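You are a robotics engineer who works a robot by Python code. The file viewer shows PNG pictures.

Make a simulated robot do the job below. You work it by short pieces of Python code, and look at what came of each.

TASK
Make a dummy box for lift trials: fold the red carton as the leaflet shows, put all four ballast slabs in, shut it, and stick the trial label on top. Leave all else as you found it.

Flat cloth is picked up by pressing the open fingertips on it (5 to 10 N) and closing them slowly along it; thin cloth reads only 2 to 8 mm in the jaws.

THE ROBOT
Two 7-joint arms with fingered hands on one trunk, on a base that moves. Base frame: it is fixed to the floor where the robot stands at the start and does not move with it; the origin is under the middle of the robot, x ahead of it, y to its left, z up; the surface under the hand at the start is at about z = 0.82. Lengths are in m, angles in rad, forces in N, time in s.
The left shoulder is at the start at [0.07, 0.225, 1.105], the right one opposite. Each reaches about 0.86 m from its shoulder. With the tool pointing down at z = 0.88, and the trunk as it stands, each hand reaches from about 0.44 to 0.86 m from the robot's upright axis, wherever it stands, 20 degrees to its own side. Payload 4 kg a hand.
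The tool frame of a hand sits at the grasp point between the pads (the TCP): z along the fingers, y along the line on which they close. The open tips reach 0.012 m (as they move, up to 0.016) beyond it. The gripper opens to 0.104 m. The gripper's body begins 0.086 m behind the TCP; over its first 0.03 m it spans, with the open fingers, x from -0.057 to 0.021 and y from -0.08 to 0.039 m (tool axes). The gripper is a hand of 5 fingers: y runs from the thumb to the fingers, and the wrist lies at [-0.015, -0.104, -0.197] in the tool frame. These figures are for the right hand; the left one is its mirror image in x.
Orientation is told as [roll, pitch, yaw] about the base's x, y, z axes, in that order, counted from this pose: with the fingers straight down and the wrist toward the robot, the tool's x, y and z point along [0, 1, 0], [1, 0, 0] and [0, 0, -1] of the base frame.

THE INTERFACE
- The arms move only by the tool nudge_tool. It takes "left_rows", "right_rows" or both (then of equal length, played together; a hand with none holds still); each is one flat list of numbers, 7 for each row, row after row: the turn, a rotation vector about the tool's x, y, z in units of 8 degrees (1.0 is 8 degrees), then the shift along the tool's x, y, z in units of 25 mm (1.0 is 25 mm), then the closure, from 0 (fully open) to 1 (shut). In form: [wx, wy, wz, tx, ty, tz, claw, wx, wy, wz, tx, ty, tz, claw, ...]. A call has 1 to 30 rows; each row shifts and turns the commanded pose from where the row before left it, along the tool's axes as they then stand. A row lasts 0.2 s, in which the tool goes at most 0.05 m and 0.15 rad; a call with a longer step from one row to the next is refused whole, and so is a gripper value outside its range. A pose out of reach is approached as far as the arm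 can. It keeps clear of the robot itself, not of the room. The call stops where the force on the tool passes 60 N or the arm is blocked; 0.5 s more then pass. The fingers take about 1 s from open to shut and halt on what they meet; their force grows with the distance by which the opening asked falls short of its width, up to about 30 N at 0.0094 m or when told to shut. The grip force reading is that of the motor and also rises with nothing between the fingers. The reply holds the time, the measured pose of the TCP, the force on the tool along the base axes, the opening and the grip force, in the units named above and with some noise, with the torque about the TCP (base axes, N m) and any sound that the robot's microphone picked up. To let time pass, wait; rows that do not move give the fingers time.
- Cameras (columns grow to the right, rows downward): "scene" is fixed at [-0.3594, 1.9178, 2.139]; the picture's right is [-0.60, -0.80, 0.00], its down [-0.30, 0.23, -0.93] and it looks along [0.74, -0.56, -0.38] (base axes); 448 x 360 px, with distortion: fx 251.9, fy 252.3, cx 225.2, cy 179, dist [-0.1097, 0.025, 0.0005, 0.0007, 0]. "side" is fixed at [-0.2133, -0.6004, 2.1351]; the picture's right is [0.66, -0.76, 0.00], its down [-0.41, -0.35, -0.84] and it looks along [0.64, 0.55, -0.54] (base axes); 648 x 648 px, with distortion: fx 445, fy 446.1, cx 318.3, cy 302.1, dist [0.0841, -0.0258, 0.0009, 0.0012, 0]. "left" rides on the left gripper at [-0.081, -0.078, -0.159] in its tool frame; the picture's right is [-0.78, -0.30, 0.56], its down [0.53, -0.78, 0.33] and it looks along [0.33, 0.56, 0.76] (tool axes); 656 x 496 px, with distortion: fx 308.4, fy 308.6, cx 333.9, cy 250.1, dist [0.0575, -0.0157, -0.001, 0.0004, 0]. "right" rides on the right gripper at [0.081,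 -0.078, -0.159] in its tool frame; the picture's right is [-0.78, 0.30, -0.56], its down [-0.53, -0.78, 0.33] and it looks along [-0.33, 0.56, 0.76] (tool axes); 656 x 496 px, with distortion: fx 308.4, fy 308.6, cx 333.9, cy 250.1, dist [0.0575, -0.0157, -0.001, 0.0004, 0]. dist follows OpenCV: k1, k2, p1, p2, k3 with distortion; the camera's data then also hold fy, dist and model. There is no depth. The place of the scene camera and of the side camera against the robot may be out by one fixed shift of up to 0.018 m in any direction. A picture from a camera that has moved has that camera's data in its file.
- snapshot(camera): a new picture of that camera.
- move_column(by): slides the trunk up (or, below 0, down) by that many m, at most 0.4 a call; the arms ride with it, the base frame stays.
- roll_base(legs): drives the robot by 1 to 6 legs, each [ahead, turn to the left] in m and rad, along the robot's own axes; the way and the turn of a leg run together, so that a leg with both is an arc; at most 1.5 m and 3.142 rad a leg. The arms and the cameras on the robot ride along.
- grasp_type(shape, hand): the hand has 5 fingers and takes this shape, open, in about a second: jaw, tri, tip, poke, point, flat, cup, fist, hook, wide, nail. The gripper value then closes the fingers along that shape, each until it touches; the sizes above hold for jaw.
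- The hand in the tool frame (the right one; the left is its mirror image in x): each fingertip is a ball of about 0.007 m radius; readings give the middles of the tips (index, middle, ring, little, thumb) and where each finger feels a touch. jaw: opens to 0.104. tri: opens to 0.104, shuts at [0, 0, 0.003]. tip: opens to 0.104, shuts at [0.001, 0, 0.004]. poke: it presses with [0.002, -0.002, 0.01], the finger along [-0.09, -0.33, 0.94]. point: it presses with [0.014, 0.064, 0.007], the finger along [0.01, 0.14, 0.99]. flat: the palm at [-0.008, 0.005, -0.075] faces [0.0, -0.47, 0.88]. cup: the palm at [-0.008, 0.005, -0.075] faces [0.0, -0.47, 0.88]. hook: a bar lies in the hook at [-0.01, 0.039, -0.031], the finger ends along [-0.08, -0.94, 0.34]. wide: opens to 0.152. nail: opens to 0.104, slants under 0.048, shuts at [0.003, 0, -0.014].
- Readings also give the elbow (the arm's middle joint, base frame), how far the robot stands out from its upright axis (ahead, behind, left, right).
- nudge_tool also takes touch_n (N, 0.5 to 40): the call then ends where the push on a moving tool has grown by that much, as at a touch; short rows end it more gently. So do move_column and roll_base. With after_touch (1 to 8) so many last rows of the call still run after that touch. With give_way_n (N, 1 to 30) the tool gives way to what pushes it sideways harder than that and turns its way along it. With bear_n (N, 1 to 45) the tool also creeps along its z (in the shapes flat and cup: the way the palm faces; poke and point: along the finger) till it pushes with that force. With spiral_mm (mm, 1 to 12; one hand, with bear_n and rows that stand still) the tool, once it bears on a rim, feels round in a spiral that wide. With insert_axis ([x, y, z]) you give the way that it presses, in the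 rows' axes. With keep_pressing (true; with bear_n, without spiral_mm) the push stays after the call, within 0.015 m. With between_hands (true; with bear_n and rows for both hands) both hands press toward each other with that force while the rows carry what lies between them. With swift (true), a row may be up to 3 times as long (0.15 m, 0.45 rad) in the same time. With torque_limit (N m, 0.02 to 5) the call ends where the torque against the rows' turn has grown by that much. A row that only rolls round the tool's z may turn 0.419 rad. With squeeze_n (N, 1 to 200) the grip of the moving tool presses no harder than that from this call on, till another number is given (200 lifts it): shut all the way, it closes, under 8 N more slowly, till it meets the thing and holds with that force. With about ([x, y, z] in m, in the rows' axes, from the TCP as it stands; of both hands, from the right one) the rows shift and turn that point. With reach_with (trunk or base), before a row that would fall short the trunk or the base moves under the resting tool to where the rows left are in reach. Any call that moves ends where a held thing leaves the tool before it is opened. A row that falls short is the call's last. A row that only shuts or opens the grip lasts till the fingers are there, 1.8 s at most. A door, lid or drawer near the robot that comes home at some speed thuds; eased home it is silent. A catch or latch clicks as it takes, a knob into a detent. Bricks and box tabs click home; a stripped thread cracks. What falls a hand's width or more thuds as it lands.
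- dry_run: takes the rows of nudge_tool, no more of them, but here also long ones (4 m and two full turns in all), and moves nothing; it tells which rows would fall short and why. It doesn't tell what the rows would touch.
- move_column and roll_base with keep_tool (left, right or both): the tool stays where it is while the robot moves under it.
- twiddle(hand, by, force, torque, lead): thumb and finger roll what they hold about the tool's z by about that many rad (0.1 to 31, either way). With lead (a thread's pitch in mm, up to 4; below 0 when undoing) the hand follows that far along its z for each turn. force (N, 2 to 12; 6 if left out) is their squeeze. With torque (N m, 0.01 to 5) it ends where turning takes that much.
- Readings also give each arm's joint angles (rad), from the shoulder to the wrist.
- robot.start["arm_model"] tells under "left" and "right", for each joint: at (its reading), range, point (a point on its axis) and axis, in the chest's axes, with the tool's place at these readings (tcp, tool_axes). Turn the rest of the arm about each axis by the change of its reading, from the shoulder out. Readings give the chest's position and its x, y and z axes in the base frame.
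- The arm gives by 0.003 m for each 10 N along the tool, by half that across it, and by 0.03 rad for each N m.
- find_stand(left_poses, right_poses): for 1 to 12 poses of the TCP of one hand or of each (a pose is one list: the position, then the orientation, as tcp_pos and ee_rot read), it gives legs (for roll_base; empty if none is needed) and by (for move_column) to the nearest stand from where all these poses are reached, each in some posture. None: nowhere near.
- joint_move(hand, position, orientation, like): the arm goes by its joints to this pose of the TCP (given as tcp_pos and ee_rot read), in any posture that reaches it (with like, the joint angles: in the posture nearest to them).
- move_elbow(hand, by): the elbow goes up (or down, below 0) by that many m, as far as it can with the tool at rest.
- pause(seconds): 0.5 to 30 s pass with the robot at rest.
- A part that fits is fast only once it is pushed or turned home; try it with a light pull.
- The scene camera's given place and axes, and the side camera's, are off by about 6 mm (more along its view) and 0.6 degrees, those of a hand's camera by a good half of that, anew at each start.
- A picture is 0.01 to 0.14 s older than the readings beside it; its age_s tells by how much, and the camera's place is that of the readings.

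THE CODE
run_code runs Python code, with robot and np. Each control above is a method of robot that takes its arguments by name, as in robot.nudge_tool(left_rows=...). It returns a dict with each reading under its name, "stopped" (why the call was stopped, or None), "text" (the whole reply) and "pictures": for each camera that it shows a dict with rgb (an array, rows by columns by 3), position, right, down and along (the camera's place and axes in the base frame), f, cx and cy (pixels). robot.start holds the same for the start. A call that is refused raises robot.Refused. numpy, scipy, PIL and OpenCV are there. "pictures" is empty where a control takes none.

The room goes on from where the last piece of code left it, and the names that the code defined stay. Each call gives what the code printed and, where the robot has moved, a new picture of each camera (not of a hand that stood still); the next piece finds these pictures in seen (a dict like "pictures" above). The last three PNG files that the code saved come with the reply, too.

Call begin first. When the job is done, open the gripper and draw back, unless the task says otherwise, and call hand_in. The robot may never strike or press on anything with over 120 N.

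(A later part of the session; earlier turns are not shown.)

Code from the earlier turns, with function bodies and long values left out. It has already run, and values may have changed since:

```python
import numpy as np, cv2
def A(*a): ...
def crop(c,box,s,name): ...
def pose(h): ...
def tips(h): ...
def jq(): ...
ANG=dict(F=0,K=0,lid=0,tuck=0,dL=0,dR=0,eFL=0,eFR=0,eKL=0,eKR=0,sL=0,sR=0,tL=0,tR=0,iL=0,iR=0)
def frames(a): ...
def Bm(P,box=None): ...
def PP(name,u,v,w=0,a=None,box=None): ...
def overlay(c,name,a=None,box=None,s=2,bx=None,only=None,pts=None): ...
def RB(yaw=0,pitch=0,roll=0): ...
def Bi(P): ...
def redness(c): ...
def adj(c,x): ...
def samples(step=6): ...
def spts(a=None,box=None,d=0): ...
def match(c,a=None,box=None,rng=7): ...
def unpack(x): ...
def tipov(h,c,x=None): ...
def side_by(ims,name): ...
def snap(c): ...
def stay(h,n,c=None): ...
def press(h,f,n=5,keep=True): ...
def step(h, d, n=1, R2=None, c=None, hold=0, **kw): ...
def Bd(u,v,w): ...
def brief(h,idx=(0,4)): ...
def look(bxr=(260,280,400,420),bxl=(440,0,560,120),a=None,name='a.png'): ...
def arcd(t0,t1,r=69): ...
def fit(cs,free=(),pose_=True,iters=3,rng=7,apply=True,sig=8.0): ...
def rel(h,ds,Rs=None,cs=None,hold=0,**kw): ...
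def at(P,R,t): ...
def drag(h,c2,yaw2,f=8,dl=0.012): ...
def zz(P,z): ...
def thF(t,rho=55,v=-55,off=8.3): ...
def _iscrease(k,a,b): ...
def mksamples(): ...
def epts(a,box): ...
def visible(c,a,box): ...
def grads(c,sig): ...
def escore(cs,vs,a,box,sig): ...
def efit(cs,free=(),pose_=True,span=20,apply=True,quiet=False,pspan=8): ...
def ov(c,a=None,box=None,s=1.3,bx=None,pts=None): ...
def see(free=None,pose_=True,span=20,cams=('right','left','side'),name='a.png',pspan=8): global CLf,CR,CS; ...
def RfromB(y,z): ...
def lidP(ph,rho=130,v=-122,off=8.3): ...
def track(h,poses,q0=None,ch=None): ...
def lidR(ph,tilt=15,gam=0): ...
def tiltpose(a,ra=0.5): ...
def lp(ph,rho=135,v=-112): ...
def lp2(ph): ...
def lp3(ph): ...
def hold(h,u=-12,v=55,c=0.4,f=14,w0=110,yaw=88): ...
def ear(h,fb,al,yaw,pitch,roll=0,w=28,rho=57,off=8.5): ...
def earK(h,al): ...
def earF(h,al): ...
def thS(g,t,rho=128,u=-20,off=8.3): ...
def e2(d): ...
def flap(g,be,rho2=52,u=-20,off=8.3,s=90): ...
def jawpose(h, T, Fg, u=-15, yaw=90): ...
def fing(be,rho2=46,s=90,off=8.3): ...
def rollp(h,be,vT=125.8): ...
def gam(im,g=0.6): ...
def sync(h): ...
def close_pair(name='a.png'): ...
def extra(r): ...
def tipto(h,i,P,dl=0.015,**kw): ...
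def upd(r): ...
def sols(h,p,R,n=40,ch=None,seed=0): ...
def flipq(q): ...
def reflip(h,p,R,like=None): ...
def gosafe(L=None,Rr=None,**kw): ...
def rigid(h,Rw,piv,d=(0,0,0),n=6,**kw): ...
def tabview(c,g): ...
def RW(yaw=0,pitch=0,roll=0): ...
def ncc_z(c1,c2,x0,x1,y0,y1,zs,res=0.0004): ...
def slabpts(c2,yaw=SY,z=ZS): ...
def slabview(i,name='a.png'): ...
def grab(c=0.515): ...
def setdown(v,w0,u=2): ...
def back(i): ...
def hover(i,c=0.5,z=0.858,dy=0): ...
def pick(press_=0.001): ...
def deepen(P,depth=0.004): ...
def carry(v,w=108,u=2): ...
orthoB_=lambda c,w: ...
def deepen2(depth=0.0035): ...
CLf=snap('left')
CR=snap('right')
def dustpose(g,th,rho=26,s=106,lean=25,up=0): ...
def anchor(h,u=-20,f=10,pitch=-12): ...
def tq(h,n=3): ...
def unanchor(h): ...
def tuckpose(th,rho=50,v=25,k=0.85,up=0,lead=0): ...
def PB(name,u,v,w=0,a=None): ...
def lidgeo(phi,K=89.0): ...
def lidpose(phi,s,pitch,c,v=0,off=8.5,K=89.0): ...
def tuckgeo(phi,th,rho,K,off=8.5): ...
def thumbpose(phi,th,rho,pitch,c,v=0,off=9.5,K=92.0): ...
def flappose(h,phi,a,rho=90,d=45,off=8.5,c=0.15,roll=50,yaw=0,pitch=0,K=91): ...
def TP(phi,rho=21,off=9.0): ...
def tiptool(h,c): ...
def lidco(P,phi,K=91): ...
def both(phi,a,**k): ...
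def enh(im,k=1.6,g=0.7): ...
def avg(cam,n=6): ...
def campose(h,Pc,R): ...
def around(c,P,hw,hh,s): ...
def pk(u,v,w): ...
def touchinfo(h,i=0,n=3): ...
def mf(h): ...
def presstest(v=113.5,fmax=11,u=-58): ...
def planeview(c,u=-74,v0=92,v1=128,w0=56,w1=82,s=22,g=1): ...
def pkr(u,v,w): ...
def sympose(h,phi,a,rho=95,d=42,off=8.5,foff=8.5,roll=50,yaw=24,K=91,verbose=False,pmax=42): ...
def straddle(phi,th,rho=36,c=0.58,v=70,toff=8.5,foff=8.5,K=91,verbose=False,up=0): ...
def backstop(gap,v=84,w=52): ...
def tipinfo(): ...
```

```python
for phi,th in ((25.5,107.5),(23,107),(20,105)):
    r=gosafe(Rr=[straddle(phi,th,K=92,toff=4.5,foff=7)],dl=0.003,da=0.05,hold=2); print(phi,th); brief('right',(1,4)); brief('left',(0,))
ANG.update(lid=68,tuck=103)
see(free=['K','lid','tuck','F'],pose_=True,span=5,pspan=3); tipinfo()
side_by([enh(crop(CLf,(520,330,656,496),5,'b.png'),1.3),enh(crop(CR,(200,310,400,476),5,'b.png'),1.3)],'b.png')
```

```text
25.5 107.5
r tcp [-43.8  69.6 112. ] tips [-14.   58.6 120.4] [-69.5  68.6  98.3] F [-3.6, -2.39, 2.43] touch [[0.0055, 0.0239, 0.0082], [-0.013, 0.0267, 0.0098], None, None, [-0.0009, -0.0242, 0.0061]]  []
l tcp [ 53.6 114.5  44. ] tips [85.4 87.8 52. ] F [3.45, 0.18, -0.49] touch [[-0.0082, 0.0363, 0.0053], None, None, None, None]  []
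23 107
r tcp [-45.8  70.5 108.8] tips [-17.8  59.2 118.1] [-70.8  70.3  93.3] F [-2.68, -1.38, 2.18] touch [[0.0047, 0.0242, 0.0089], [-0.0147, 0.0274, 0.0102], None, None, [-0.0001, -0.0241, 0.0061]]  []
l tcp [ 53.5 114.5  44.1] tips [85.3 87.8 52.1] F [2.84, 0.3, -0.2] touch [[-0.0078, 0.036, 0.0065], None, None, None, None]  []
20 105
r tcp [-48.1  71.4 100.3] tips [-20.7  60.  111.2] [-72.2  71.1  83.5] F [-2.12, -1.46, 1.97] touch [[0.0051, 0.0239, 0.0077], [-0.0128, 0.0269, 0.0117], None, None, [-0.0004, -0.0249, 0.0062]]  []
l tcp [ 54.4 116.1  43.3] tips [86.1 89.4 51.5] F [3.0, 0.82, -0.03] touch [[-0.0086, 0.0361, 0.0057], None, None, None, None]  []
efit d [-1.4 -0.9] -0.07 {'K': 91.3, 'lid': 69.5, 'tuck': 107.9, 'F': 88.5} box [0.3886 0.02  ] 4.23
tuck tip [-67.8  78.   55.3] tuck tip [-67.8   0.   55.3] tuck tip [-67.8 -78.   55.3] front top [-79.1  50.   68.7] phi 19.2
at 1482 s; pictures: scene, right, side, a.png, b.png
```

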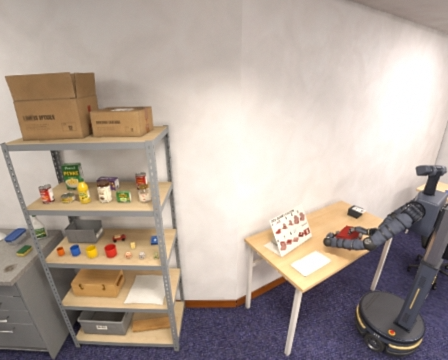

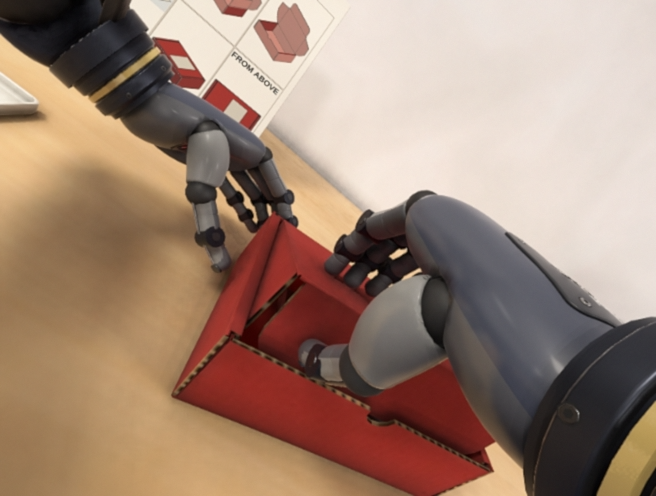

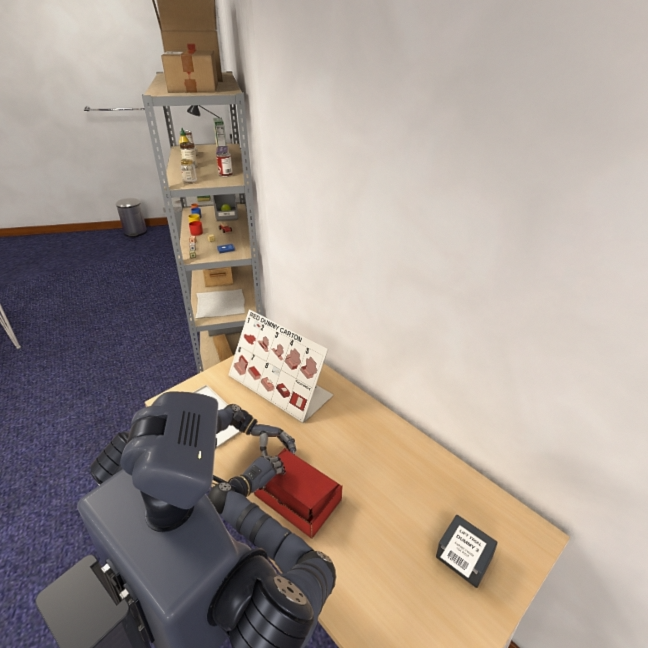

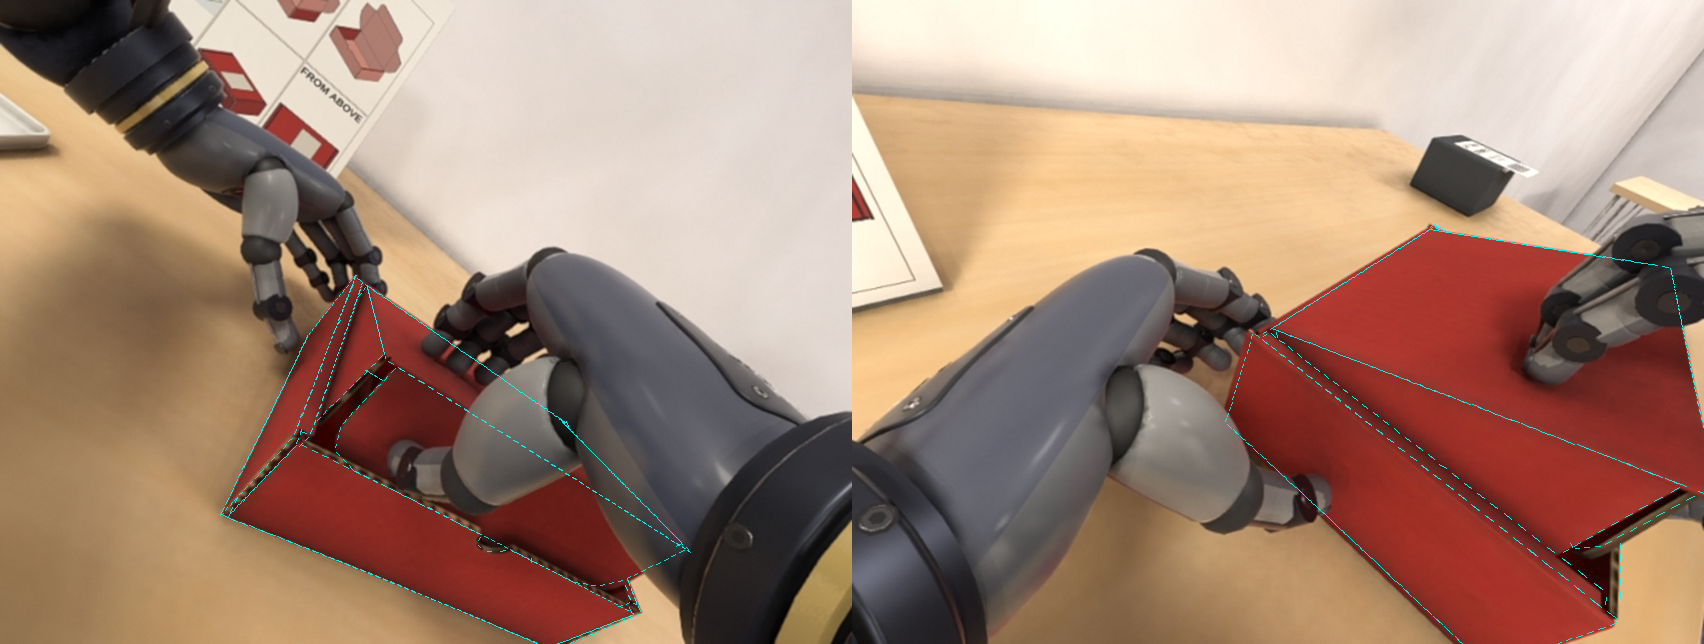

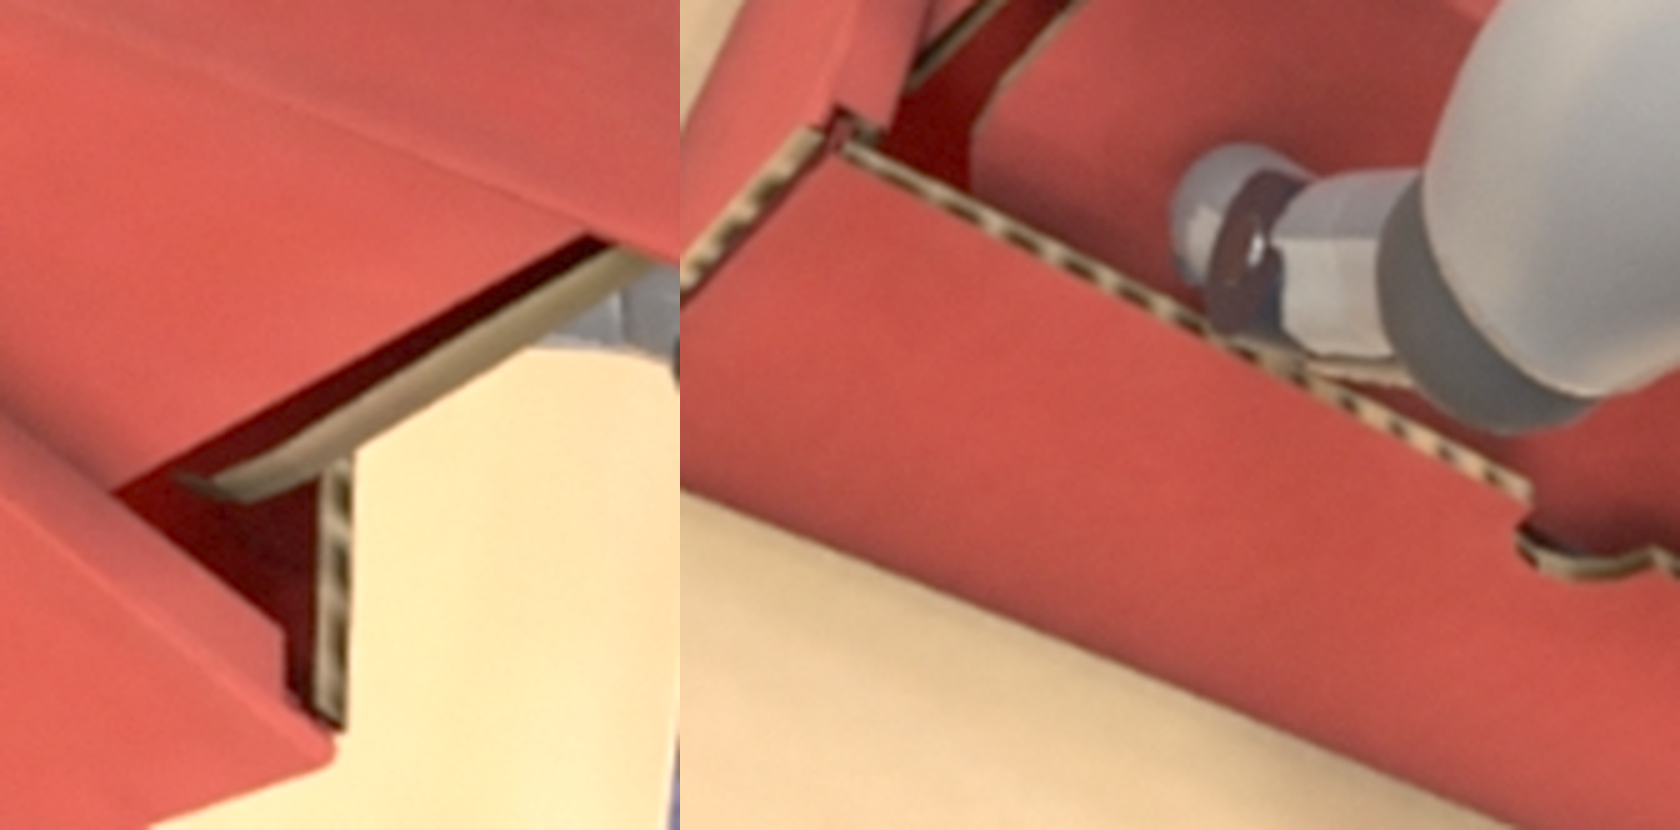

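```python
def fingpose(Pf,pitch,c):
    R=RB(0,pitch); t=A(-0.0025,0.007+0.052*(1-c),0.004); return at(Pf,R,t),R,c
Pf=(tips('right')[0]+tips('right')[1])/2; print(Bi(Pf))
r=gosafe(Rr=[fingpose(Pf+Bd(0,0,-1),-24,0.58)],dl=0.004,da=0.05); brief('right',(1,4))
r=gosafe(Rr=[fingpose(Pf+Bd(0,0,-1),-14,0.45)],dl=0.004,da=0.05); brief('right',(1,4))
r=gosafe(Rr=[fingpose(Pf+Bd(0,0,-1),-8,0.45)],dl=0.004,da=0.05,hold=2); brief('right',(1,4)); brief('left',(0,))
ANG.update(tuck=99)
see(free=['K','lid','tuck','F'],pose_=True,span=6,pspan=3); tipinfo(); jq()
```

```text
[-19.5  69.6 110.5]
r tcp [-49.   71.2 102.2] tips [-20.1  60.3 111.3] [-74.   73.1  85.2] F [-2.2, -0.4, 3.2] touch [[0.0064, 0.0247, 0.0084], [-0.013, 0.028, 0.0121], None, None, [0.002, -0.0253, 0.0077]]  []
r tcp [-54.   72.3 103.9] tips [-17.4  61.3 109.3] [-88.7  72.3  92.4] F [0.7, -0.6, 1.0] touch [None, [-0.0126, 0.0358, 0.0122], None, None, None]  []
r tcp [-55.1  72.1 109.8] tips [-18.8  61.  111.1] [-91.3  71.8 101.3] F [0.32, 0.11, 0.65] touch [None, [-0.0152, 0.0361, 0.0117], None, None, None]  []
l tcp [ 53.6 116.2  42. ] tips [84.2 89.7 49.8] F [0.1, -0.22, -0.04] touch None  []
efit d [-1.8  1.3] 0.81 {'K': 91.5, 'lid': 69.4, 'tuck': 103.5, 'F': 88.5} box [0.3867 0.0212] 5.04
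tuck tip [-73.   78.   55.3] tuck tip [-73.   -0.   55.3] tuck tip [-73.  -78.   55.3] front top [-79.1  50.   68.7] phi 19.1
left [0.499, 0.627, -0.545, 0.841, -1.025, 1.232, 2.354] elbow [0.1215, 0.3045, 1.0747]
right [0.719, -0.197, -1.461, 1.531, -0.079, -1.662, 1.405] elbow [0.1926, -0.2479, 1.0675]
chest [-0.0887, -0.1051, 1.3075] [-0.0881, -0.1049, 0.007]
at 1485 s; pictures: scene, right, side, a.png
```

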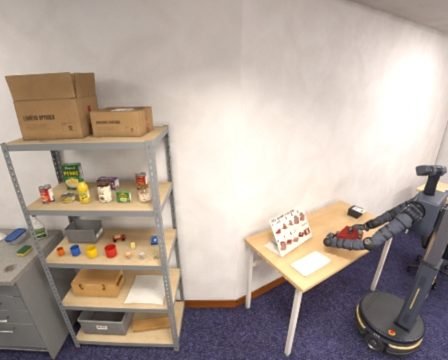

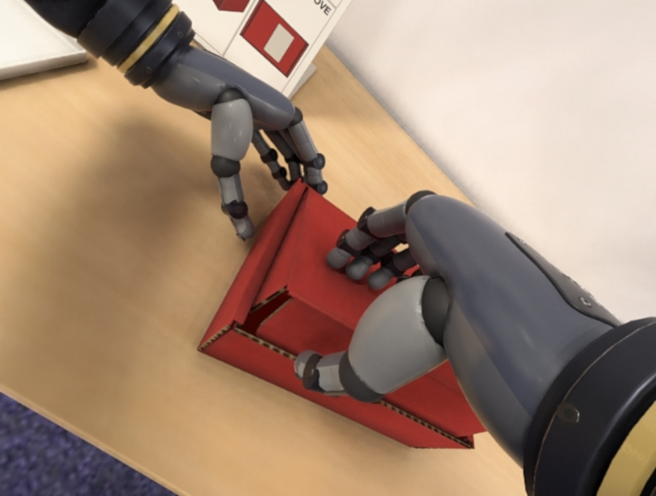

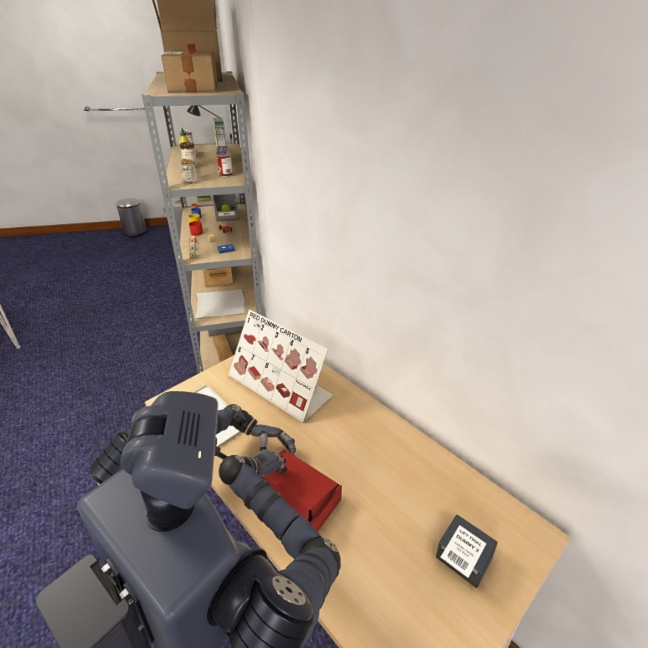

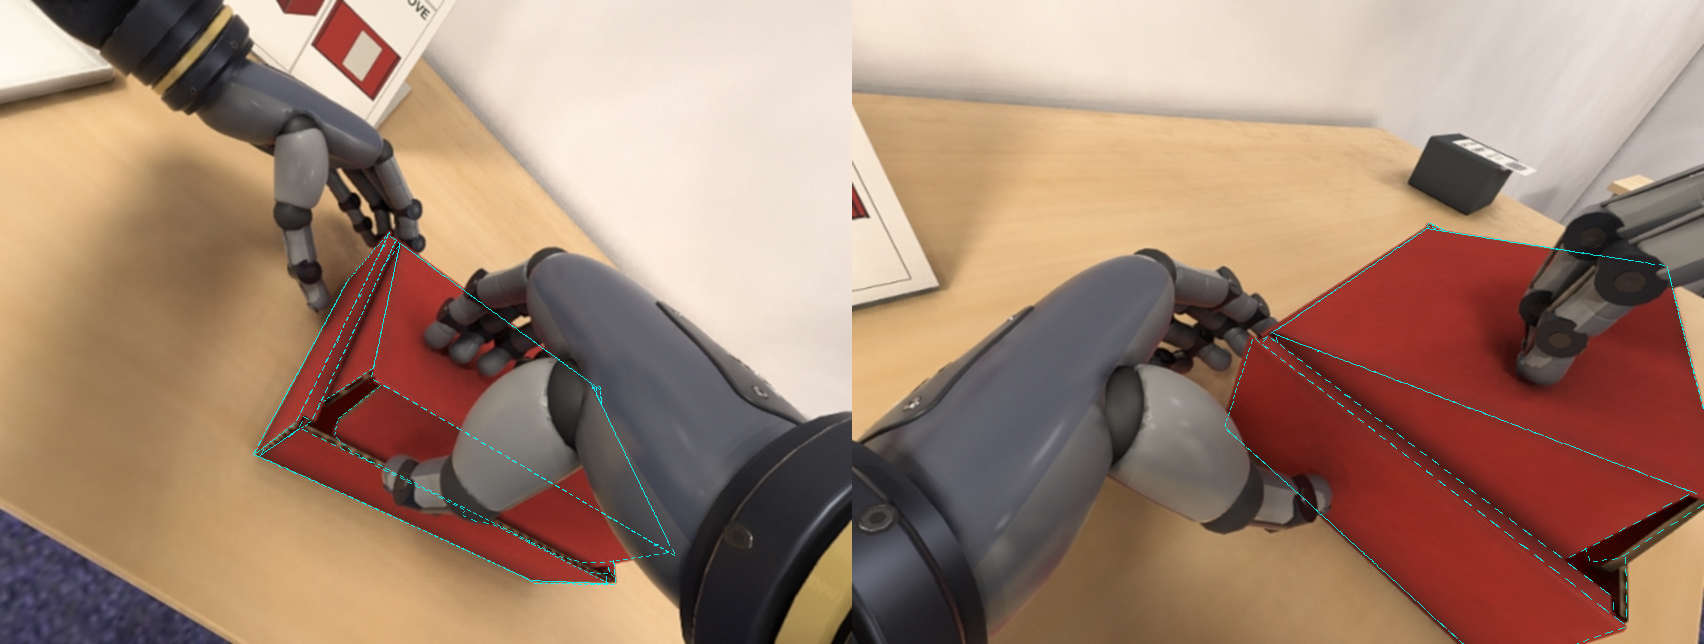

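```python
for phi in (15,11,7,4,2,0.5,-1,-2.5):
    hinge,d,n=lidgeo(phi,91); Q=hinge+d*104+n*7.5
    r=gosafe(Rr=[fingpose(Bm((Q[0],68,Q[1])),-8,0.45)],dl=0.003,da=0.05,hold=3); print(phi,end=' '); brief('right',(1,))
    if mf('right')[2]>9: break
ANG.update(tuck=90,lid=89,K=91)
see(free=['K','lid','F'],pose_=True,span=5,pspan=3); tipinfo(); jq()
```

```text
15 r tcp [-57.9  71.7 101.2] tips [-21.4  60.5 102.1] F [1.07, 0.42, 2.26] touch [None, [-0.0116, 0.0365, 0.0118], None, None, None]  []
11 r tcp [-60.5  69.6  96. ] tips [-24.5  59.1  97. ] F [1.22, 0.33, 2.06] touch [None, [-0.0104, 0.0344, 0.0122], None, None, None]  []
7 r tcp [-63.1  70.4  85.6] tips [-27.2  59.5  86.4] F [0.51, -0.41, 2.17] touch [None, [-0.0093, 0.0355, 0.0123], None, None, None]  []
4 r tcp [-62.2  71.8  84.6] tips [-25.9  61.   85.5] F [-0.54, -0.34, 1.38] touch [None, [-0.0103, 0.0346, 0.0113], None, None, None]  []
2 r tcp [-63.1  70.   78.4] tips [-26.8  59.2  79.3] F [0.07, 0.66, 2.18] touch [None, [-0.0084, 0.0351, 0.0124], None, None, None]  []
0.5 r tcp [-62.8  71.6  77.1] tips [-27.3  60.3  78. ] F [0.02, -0.13, 1.82] touch [None, [-0.0091, 0.0353, 0.0127], None, None, None]  []
-1 r tcp [-65.6  68.7  73.5] tips [-30.8  57.7  74.7] F [-0.13, 0.11, 0.81] touch [None, [-0.0076, 0.0351, 0.0117], None, None, None]  []
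-2.5 r tcp [-63.2  71.   72.6] tips [-28.3  59.6  73.7] F [-1.43, -1.71, 5.14] touch [None, [-0.0092, 0.0345, 0.0121], None, None, None]  []
efit d [ 1.2 -1.1] -0.23 {'K': 91.9, 'lid': 89.3, 'F': 89.7} box [0.388  0.0201] 4.81
tuck tip [-74.1  78.    2.8] tuck tip [-74.1  -0.    2.8] tuck tip [-74.1 -78.    2.8] front top [-77.6  50.   68.7] phi -1.1
left [0.501, 0.627, -0.545, 0.841, -1.025, 1.232, 2.353] elbow [0.1277, 0.3052, 1.0761]
right [0.719, -0.182, -1.56, 1.484, -0.07, -1.606, 1.496] elbow [0.1917, -0.2505, 1.0657]
chest [-0.0901, -0.1068, 1.3087] [-0.0881, -0.1049, 0.007]
at 1495 s; pictures: scene, right, side, a.png
```

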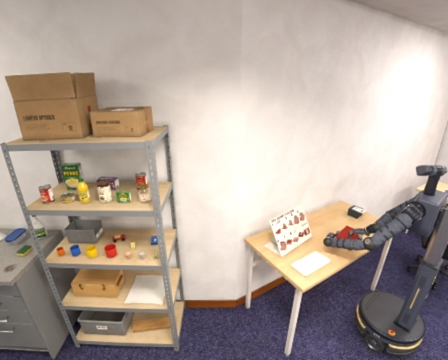

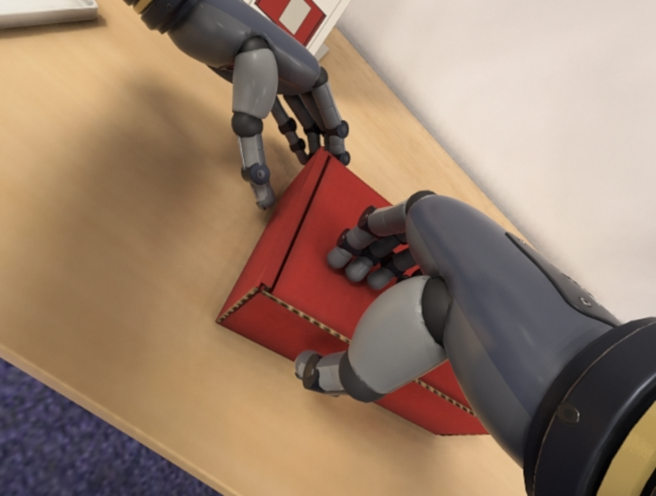

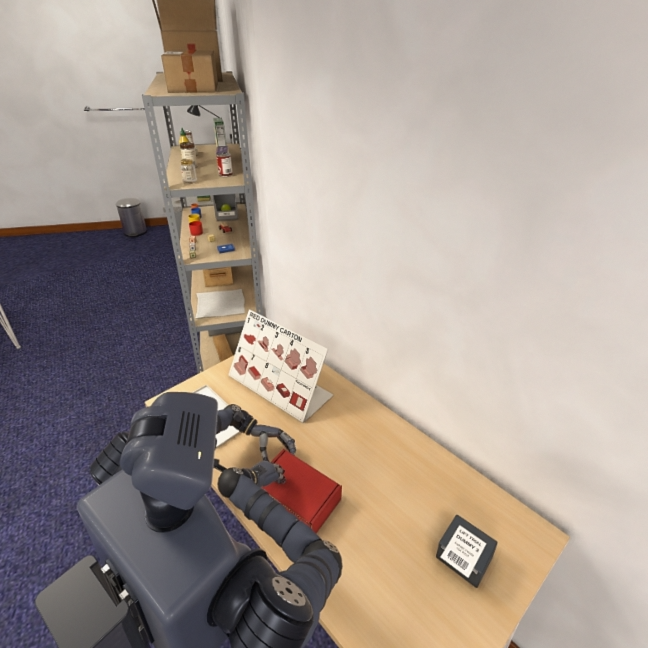

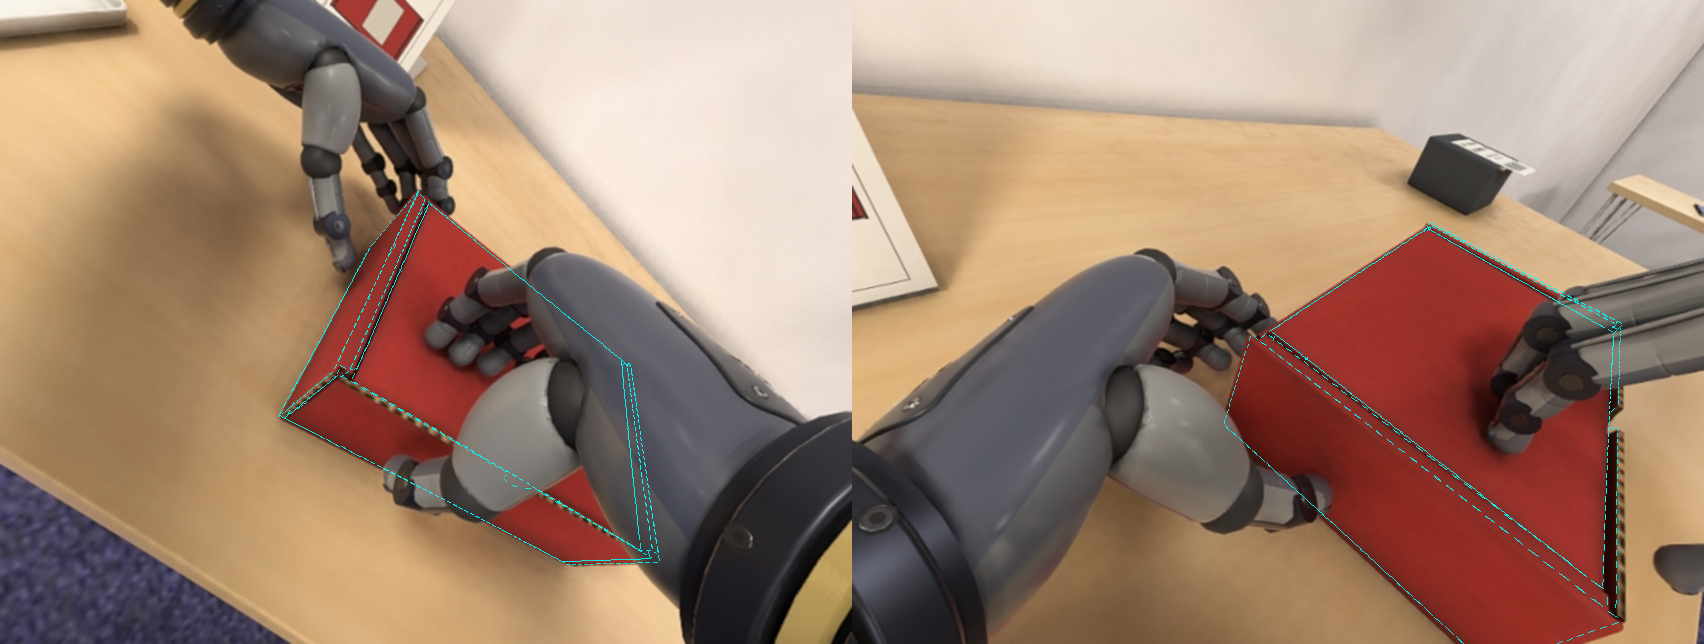

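```python
r=upd(robot.pause(seconds=8)); C0=avg('left',3)
r=step('right',A(0,0,0.012),4); r=step('right',A(0,0,0.03),2); brief('right',(1,))
p,R=pose('right'); r=gosafe(Rr=[(Bm((-40,-60,190)),RB(0,-10,0),0.45)],dl=0.025)
C1=avg('left',3); r=upd(robot.pause(seconds=20)); C2=avg('left',3)
side_by([enh(crop(c,(520,330,656,496),4,'b.png'),1.3) for c in (C0,C1,C2)],'b.png')
see(free=['K','lid','F'],pose_=True,span=6,pspan=3); tipinfo(); jq()
```

```text
r tcp [-65.6  72.  113.9] tips [-30.   61.4 115.4] F [0.0, 1.2, -0.6] touch None  []
efit d [0.5 1.2] -0.1 {'K': 92.6, 'lid': 87.9, 'F': 90.5} box [0.3884 0.0214] 4.7
tuck tip [-75.8  78.    4.3] tuck tip [-75.8  -0.    4.3] tuck tip [-75.8 -78.    4.3] front top [-76.7  50.   68.7] phi -0.5
left [0.499, 0.628, -0.545, 0.845, -1.025, 1.23, 2.356] elbow [0.1241, 0.3055, 1.0756]
right [0.916, 0.18, -1.408, 2.032, 0.136, -1.808, 1.389] elbow [0.2438, -0.3708, 1.1097]
chest [-0.088, -0.106, 1.3069] [-0.0881, -0.1049, 0.007]
at 1527 s; pictures: scene, right, side, b.png, a.png
```

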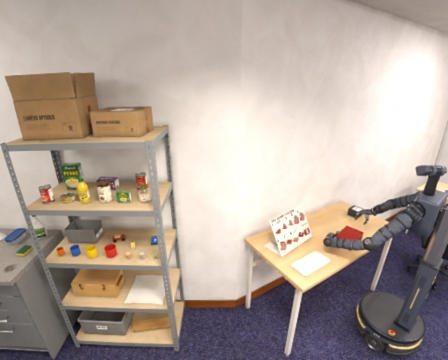

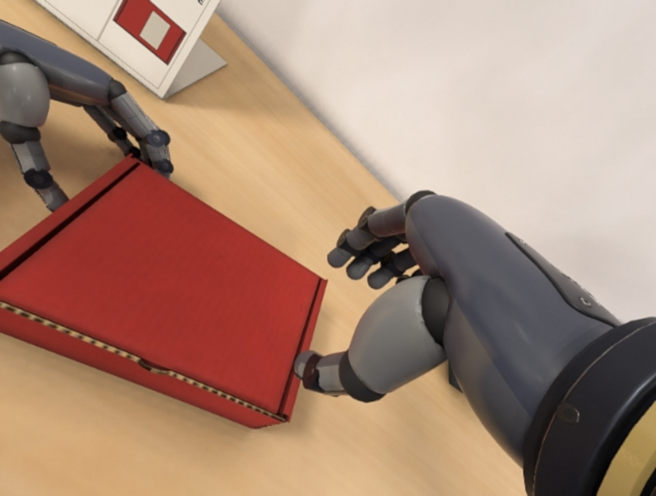

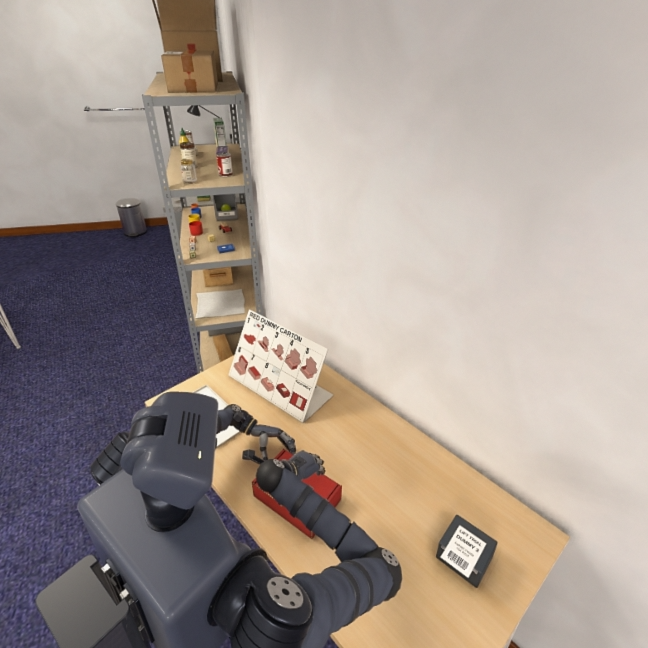

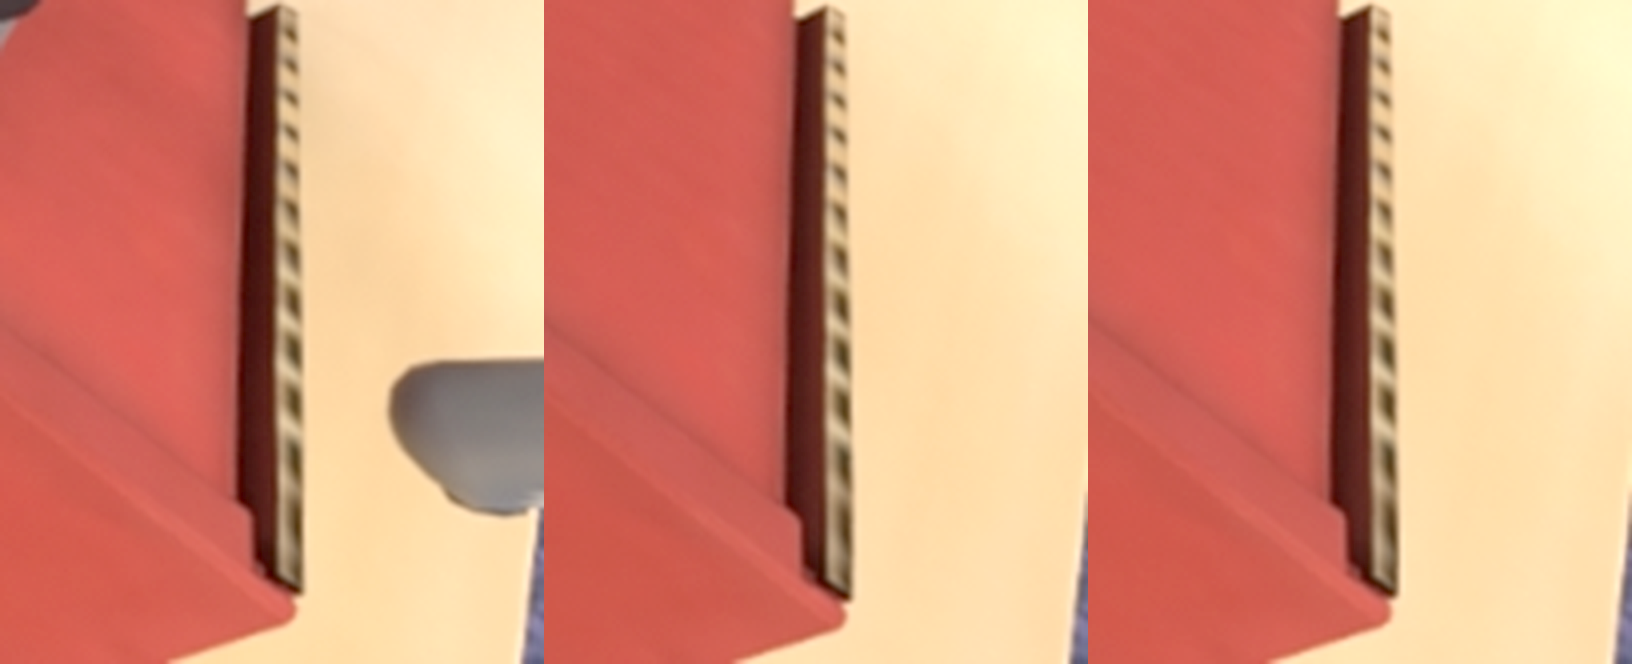

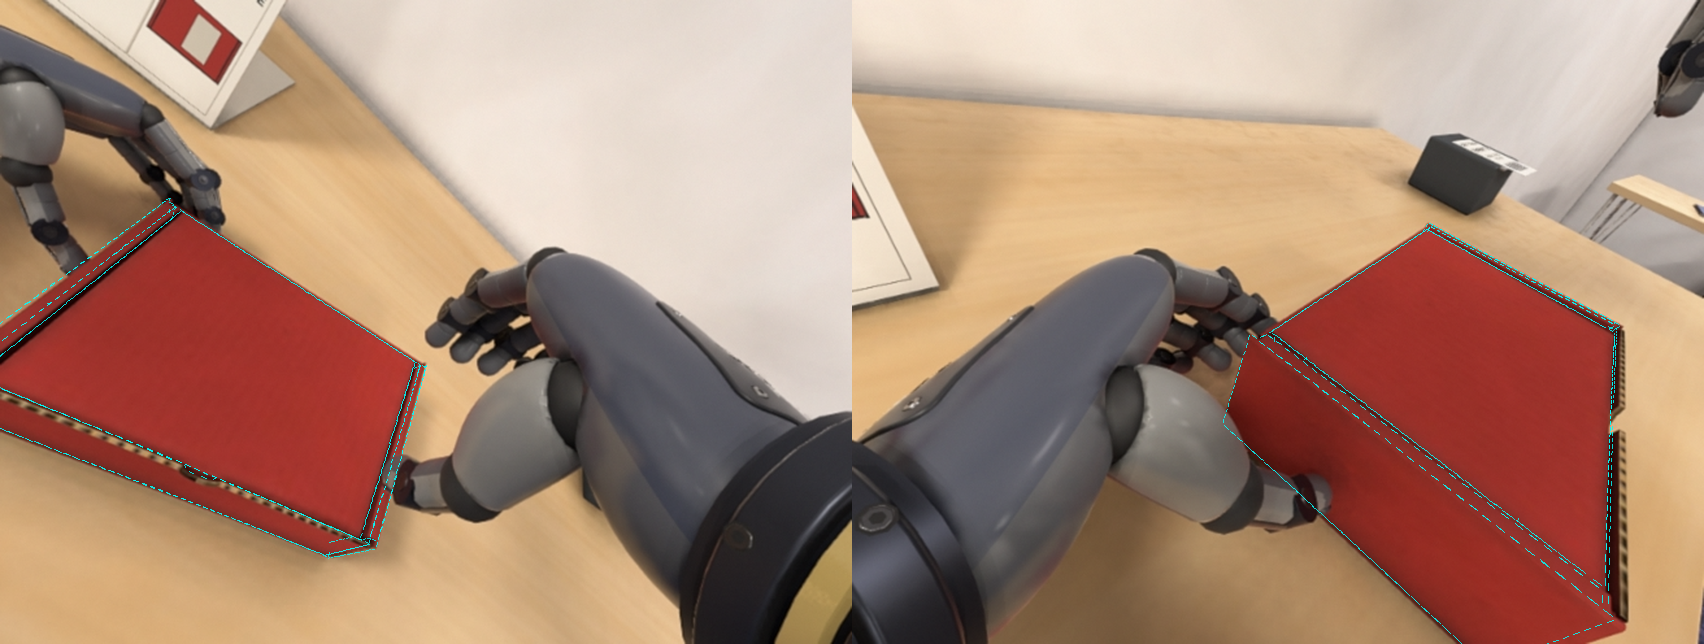

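```python
p,R=pose('left')
r=gosafe(L=[(p+Bd(12,8,3),R,0.35),(p+Bd(15,55,30),R,0.35),(p+Bd(0,70,110),R,0.35)],dl=0.012)
Rl=RW(0,-30,-48); pc=at(A(0.345,0.265,1.02),Rl,A(-0.081,-0.078,-0.159)); print(pc,[np.round(pc+Rl@t,3) for t in tiptool('left',0.9)])
r=gosafe(L=[(pc,Rl,0.9)],dl=0.02); jq()
LF=avg('left',8); crop(LF,(140,60,460,260),4.5,'a.png')
```

```text
[0.4958 0.201  0.9147] [array([0.506, 0.194, 0.922]), array([0.512, 0.205, 0.911]), array([0.517, 0.219, 0.904]), array([0.518, 0.239, 0.901]), array([0.485, 0.199, 0.906])]
left [0.183, 0.627, -0.145, 1.185, -0.922, 0.745, 2.143] elbow [0.0458, 0.3105, 1.0442]
right [0.916, 0.18, -1.41, 2.032, 0.136, -1.806, 1.391] elbow [0.2482, -0.3708, 1.1128]
chest [-0.0889, -0.1058, 1.3085] [-0.0881, -0.1049, 0.007]
at 1532 s; pictures: scene, left, side, a.png
```

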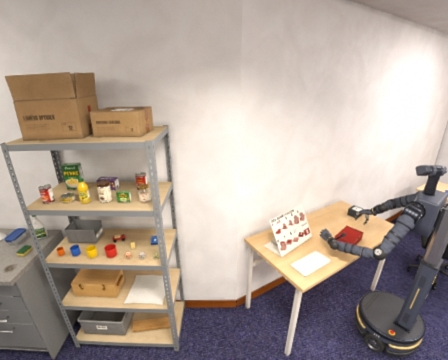

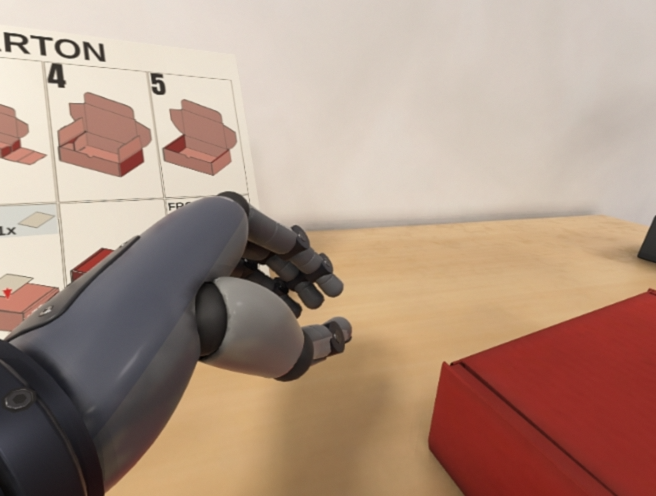

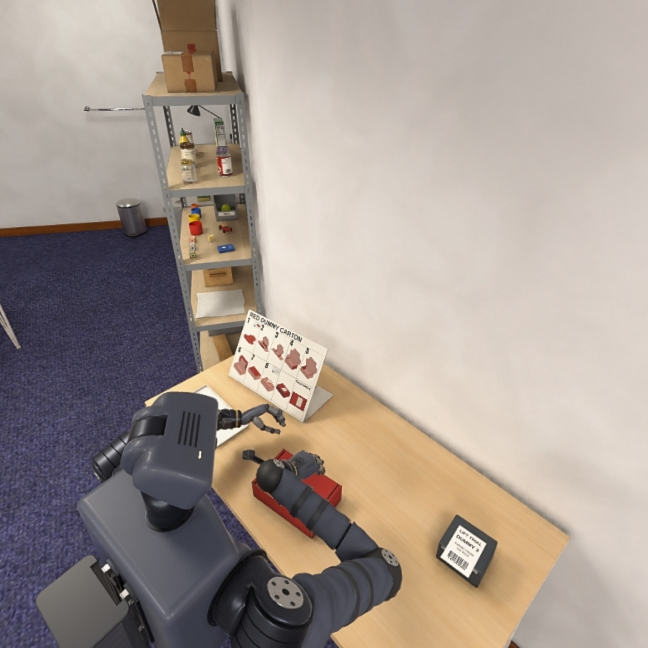

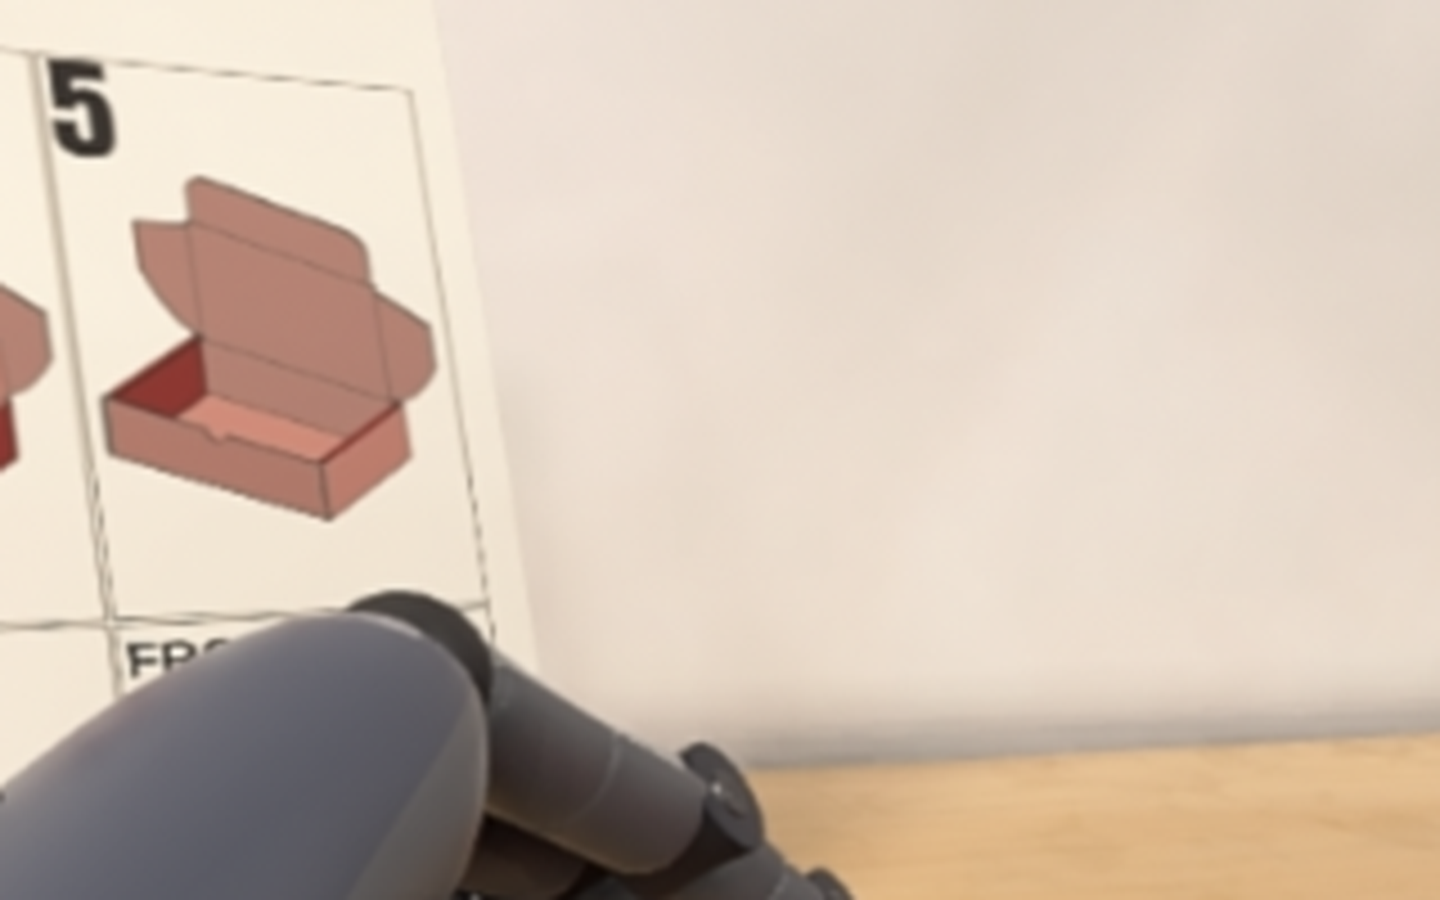

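```python
Rl=RW(22,-12,-48); pc=at(A(0.40,0.27,1.035),Rl,A(-0.081,-0.078,-0.159)); print(pc,[np.round(pc+Rl@t,3) for t in tiptool('left',0.9)])
r=gosafe(L=[(pc,Rl,0.9)],dl=0.02); jq()
LF=avg('left',8); crop(LF,(60,40,460,240),4,'a.png')
```

```text
[0.5268 0.2523 0.8883] [array([0.54 , 0.25 , 0.893]), array([0.538, 0.262, 0.88 ]), array([0.536, 0.276, 0.871]), array([0.528, 0.294, 0.868]), array([0.516, 0.246, 0.884])]
left [0.29, 0.846, -0.545, 1.255, -1.073, 0.229, 2.838] elbow [0.0609, 0.3581, 1.0949]
right [0.915, 0.18, -1.41, 2.032, 0.136, -1.806, 1.391] elbow [0.2482, -0.3708, 1.1128]
chest [-0.0887, -0.1053, 1.3084] [-0.0881, -0.1049, 0.007]
at 1533 s; pictures: scene, left, side, a.png
```

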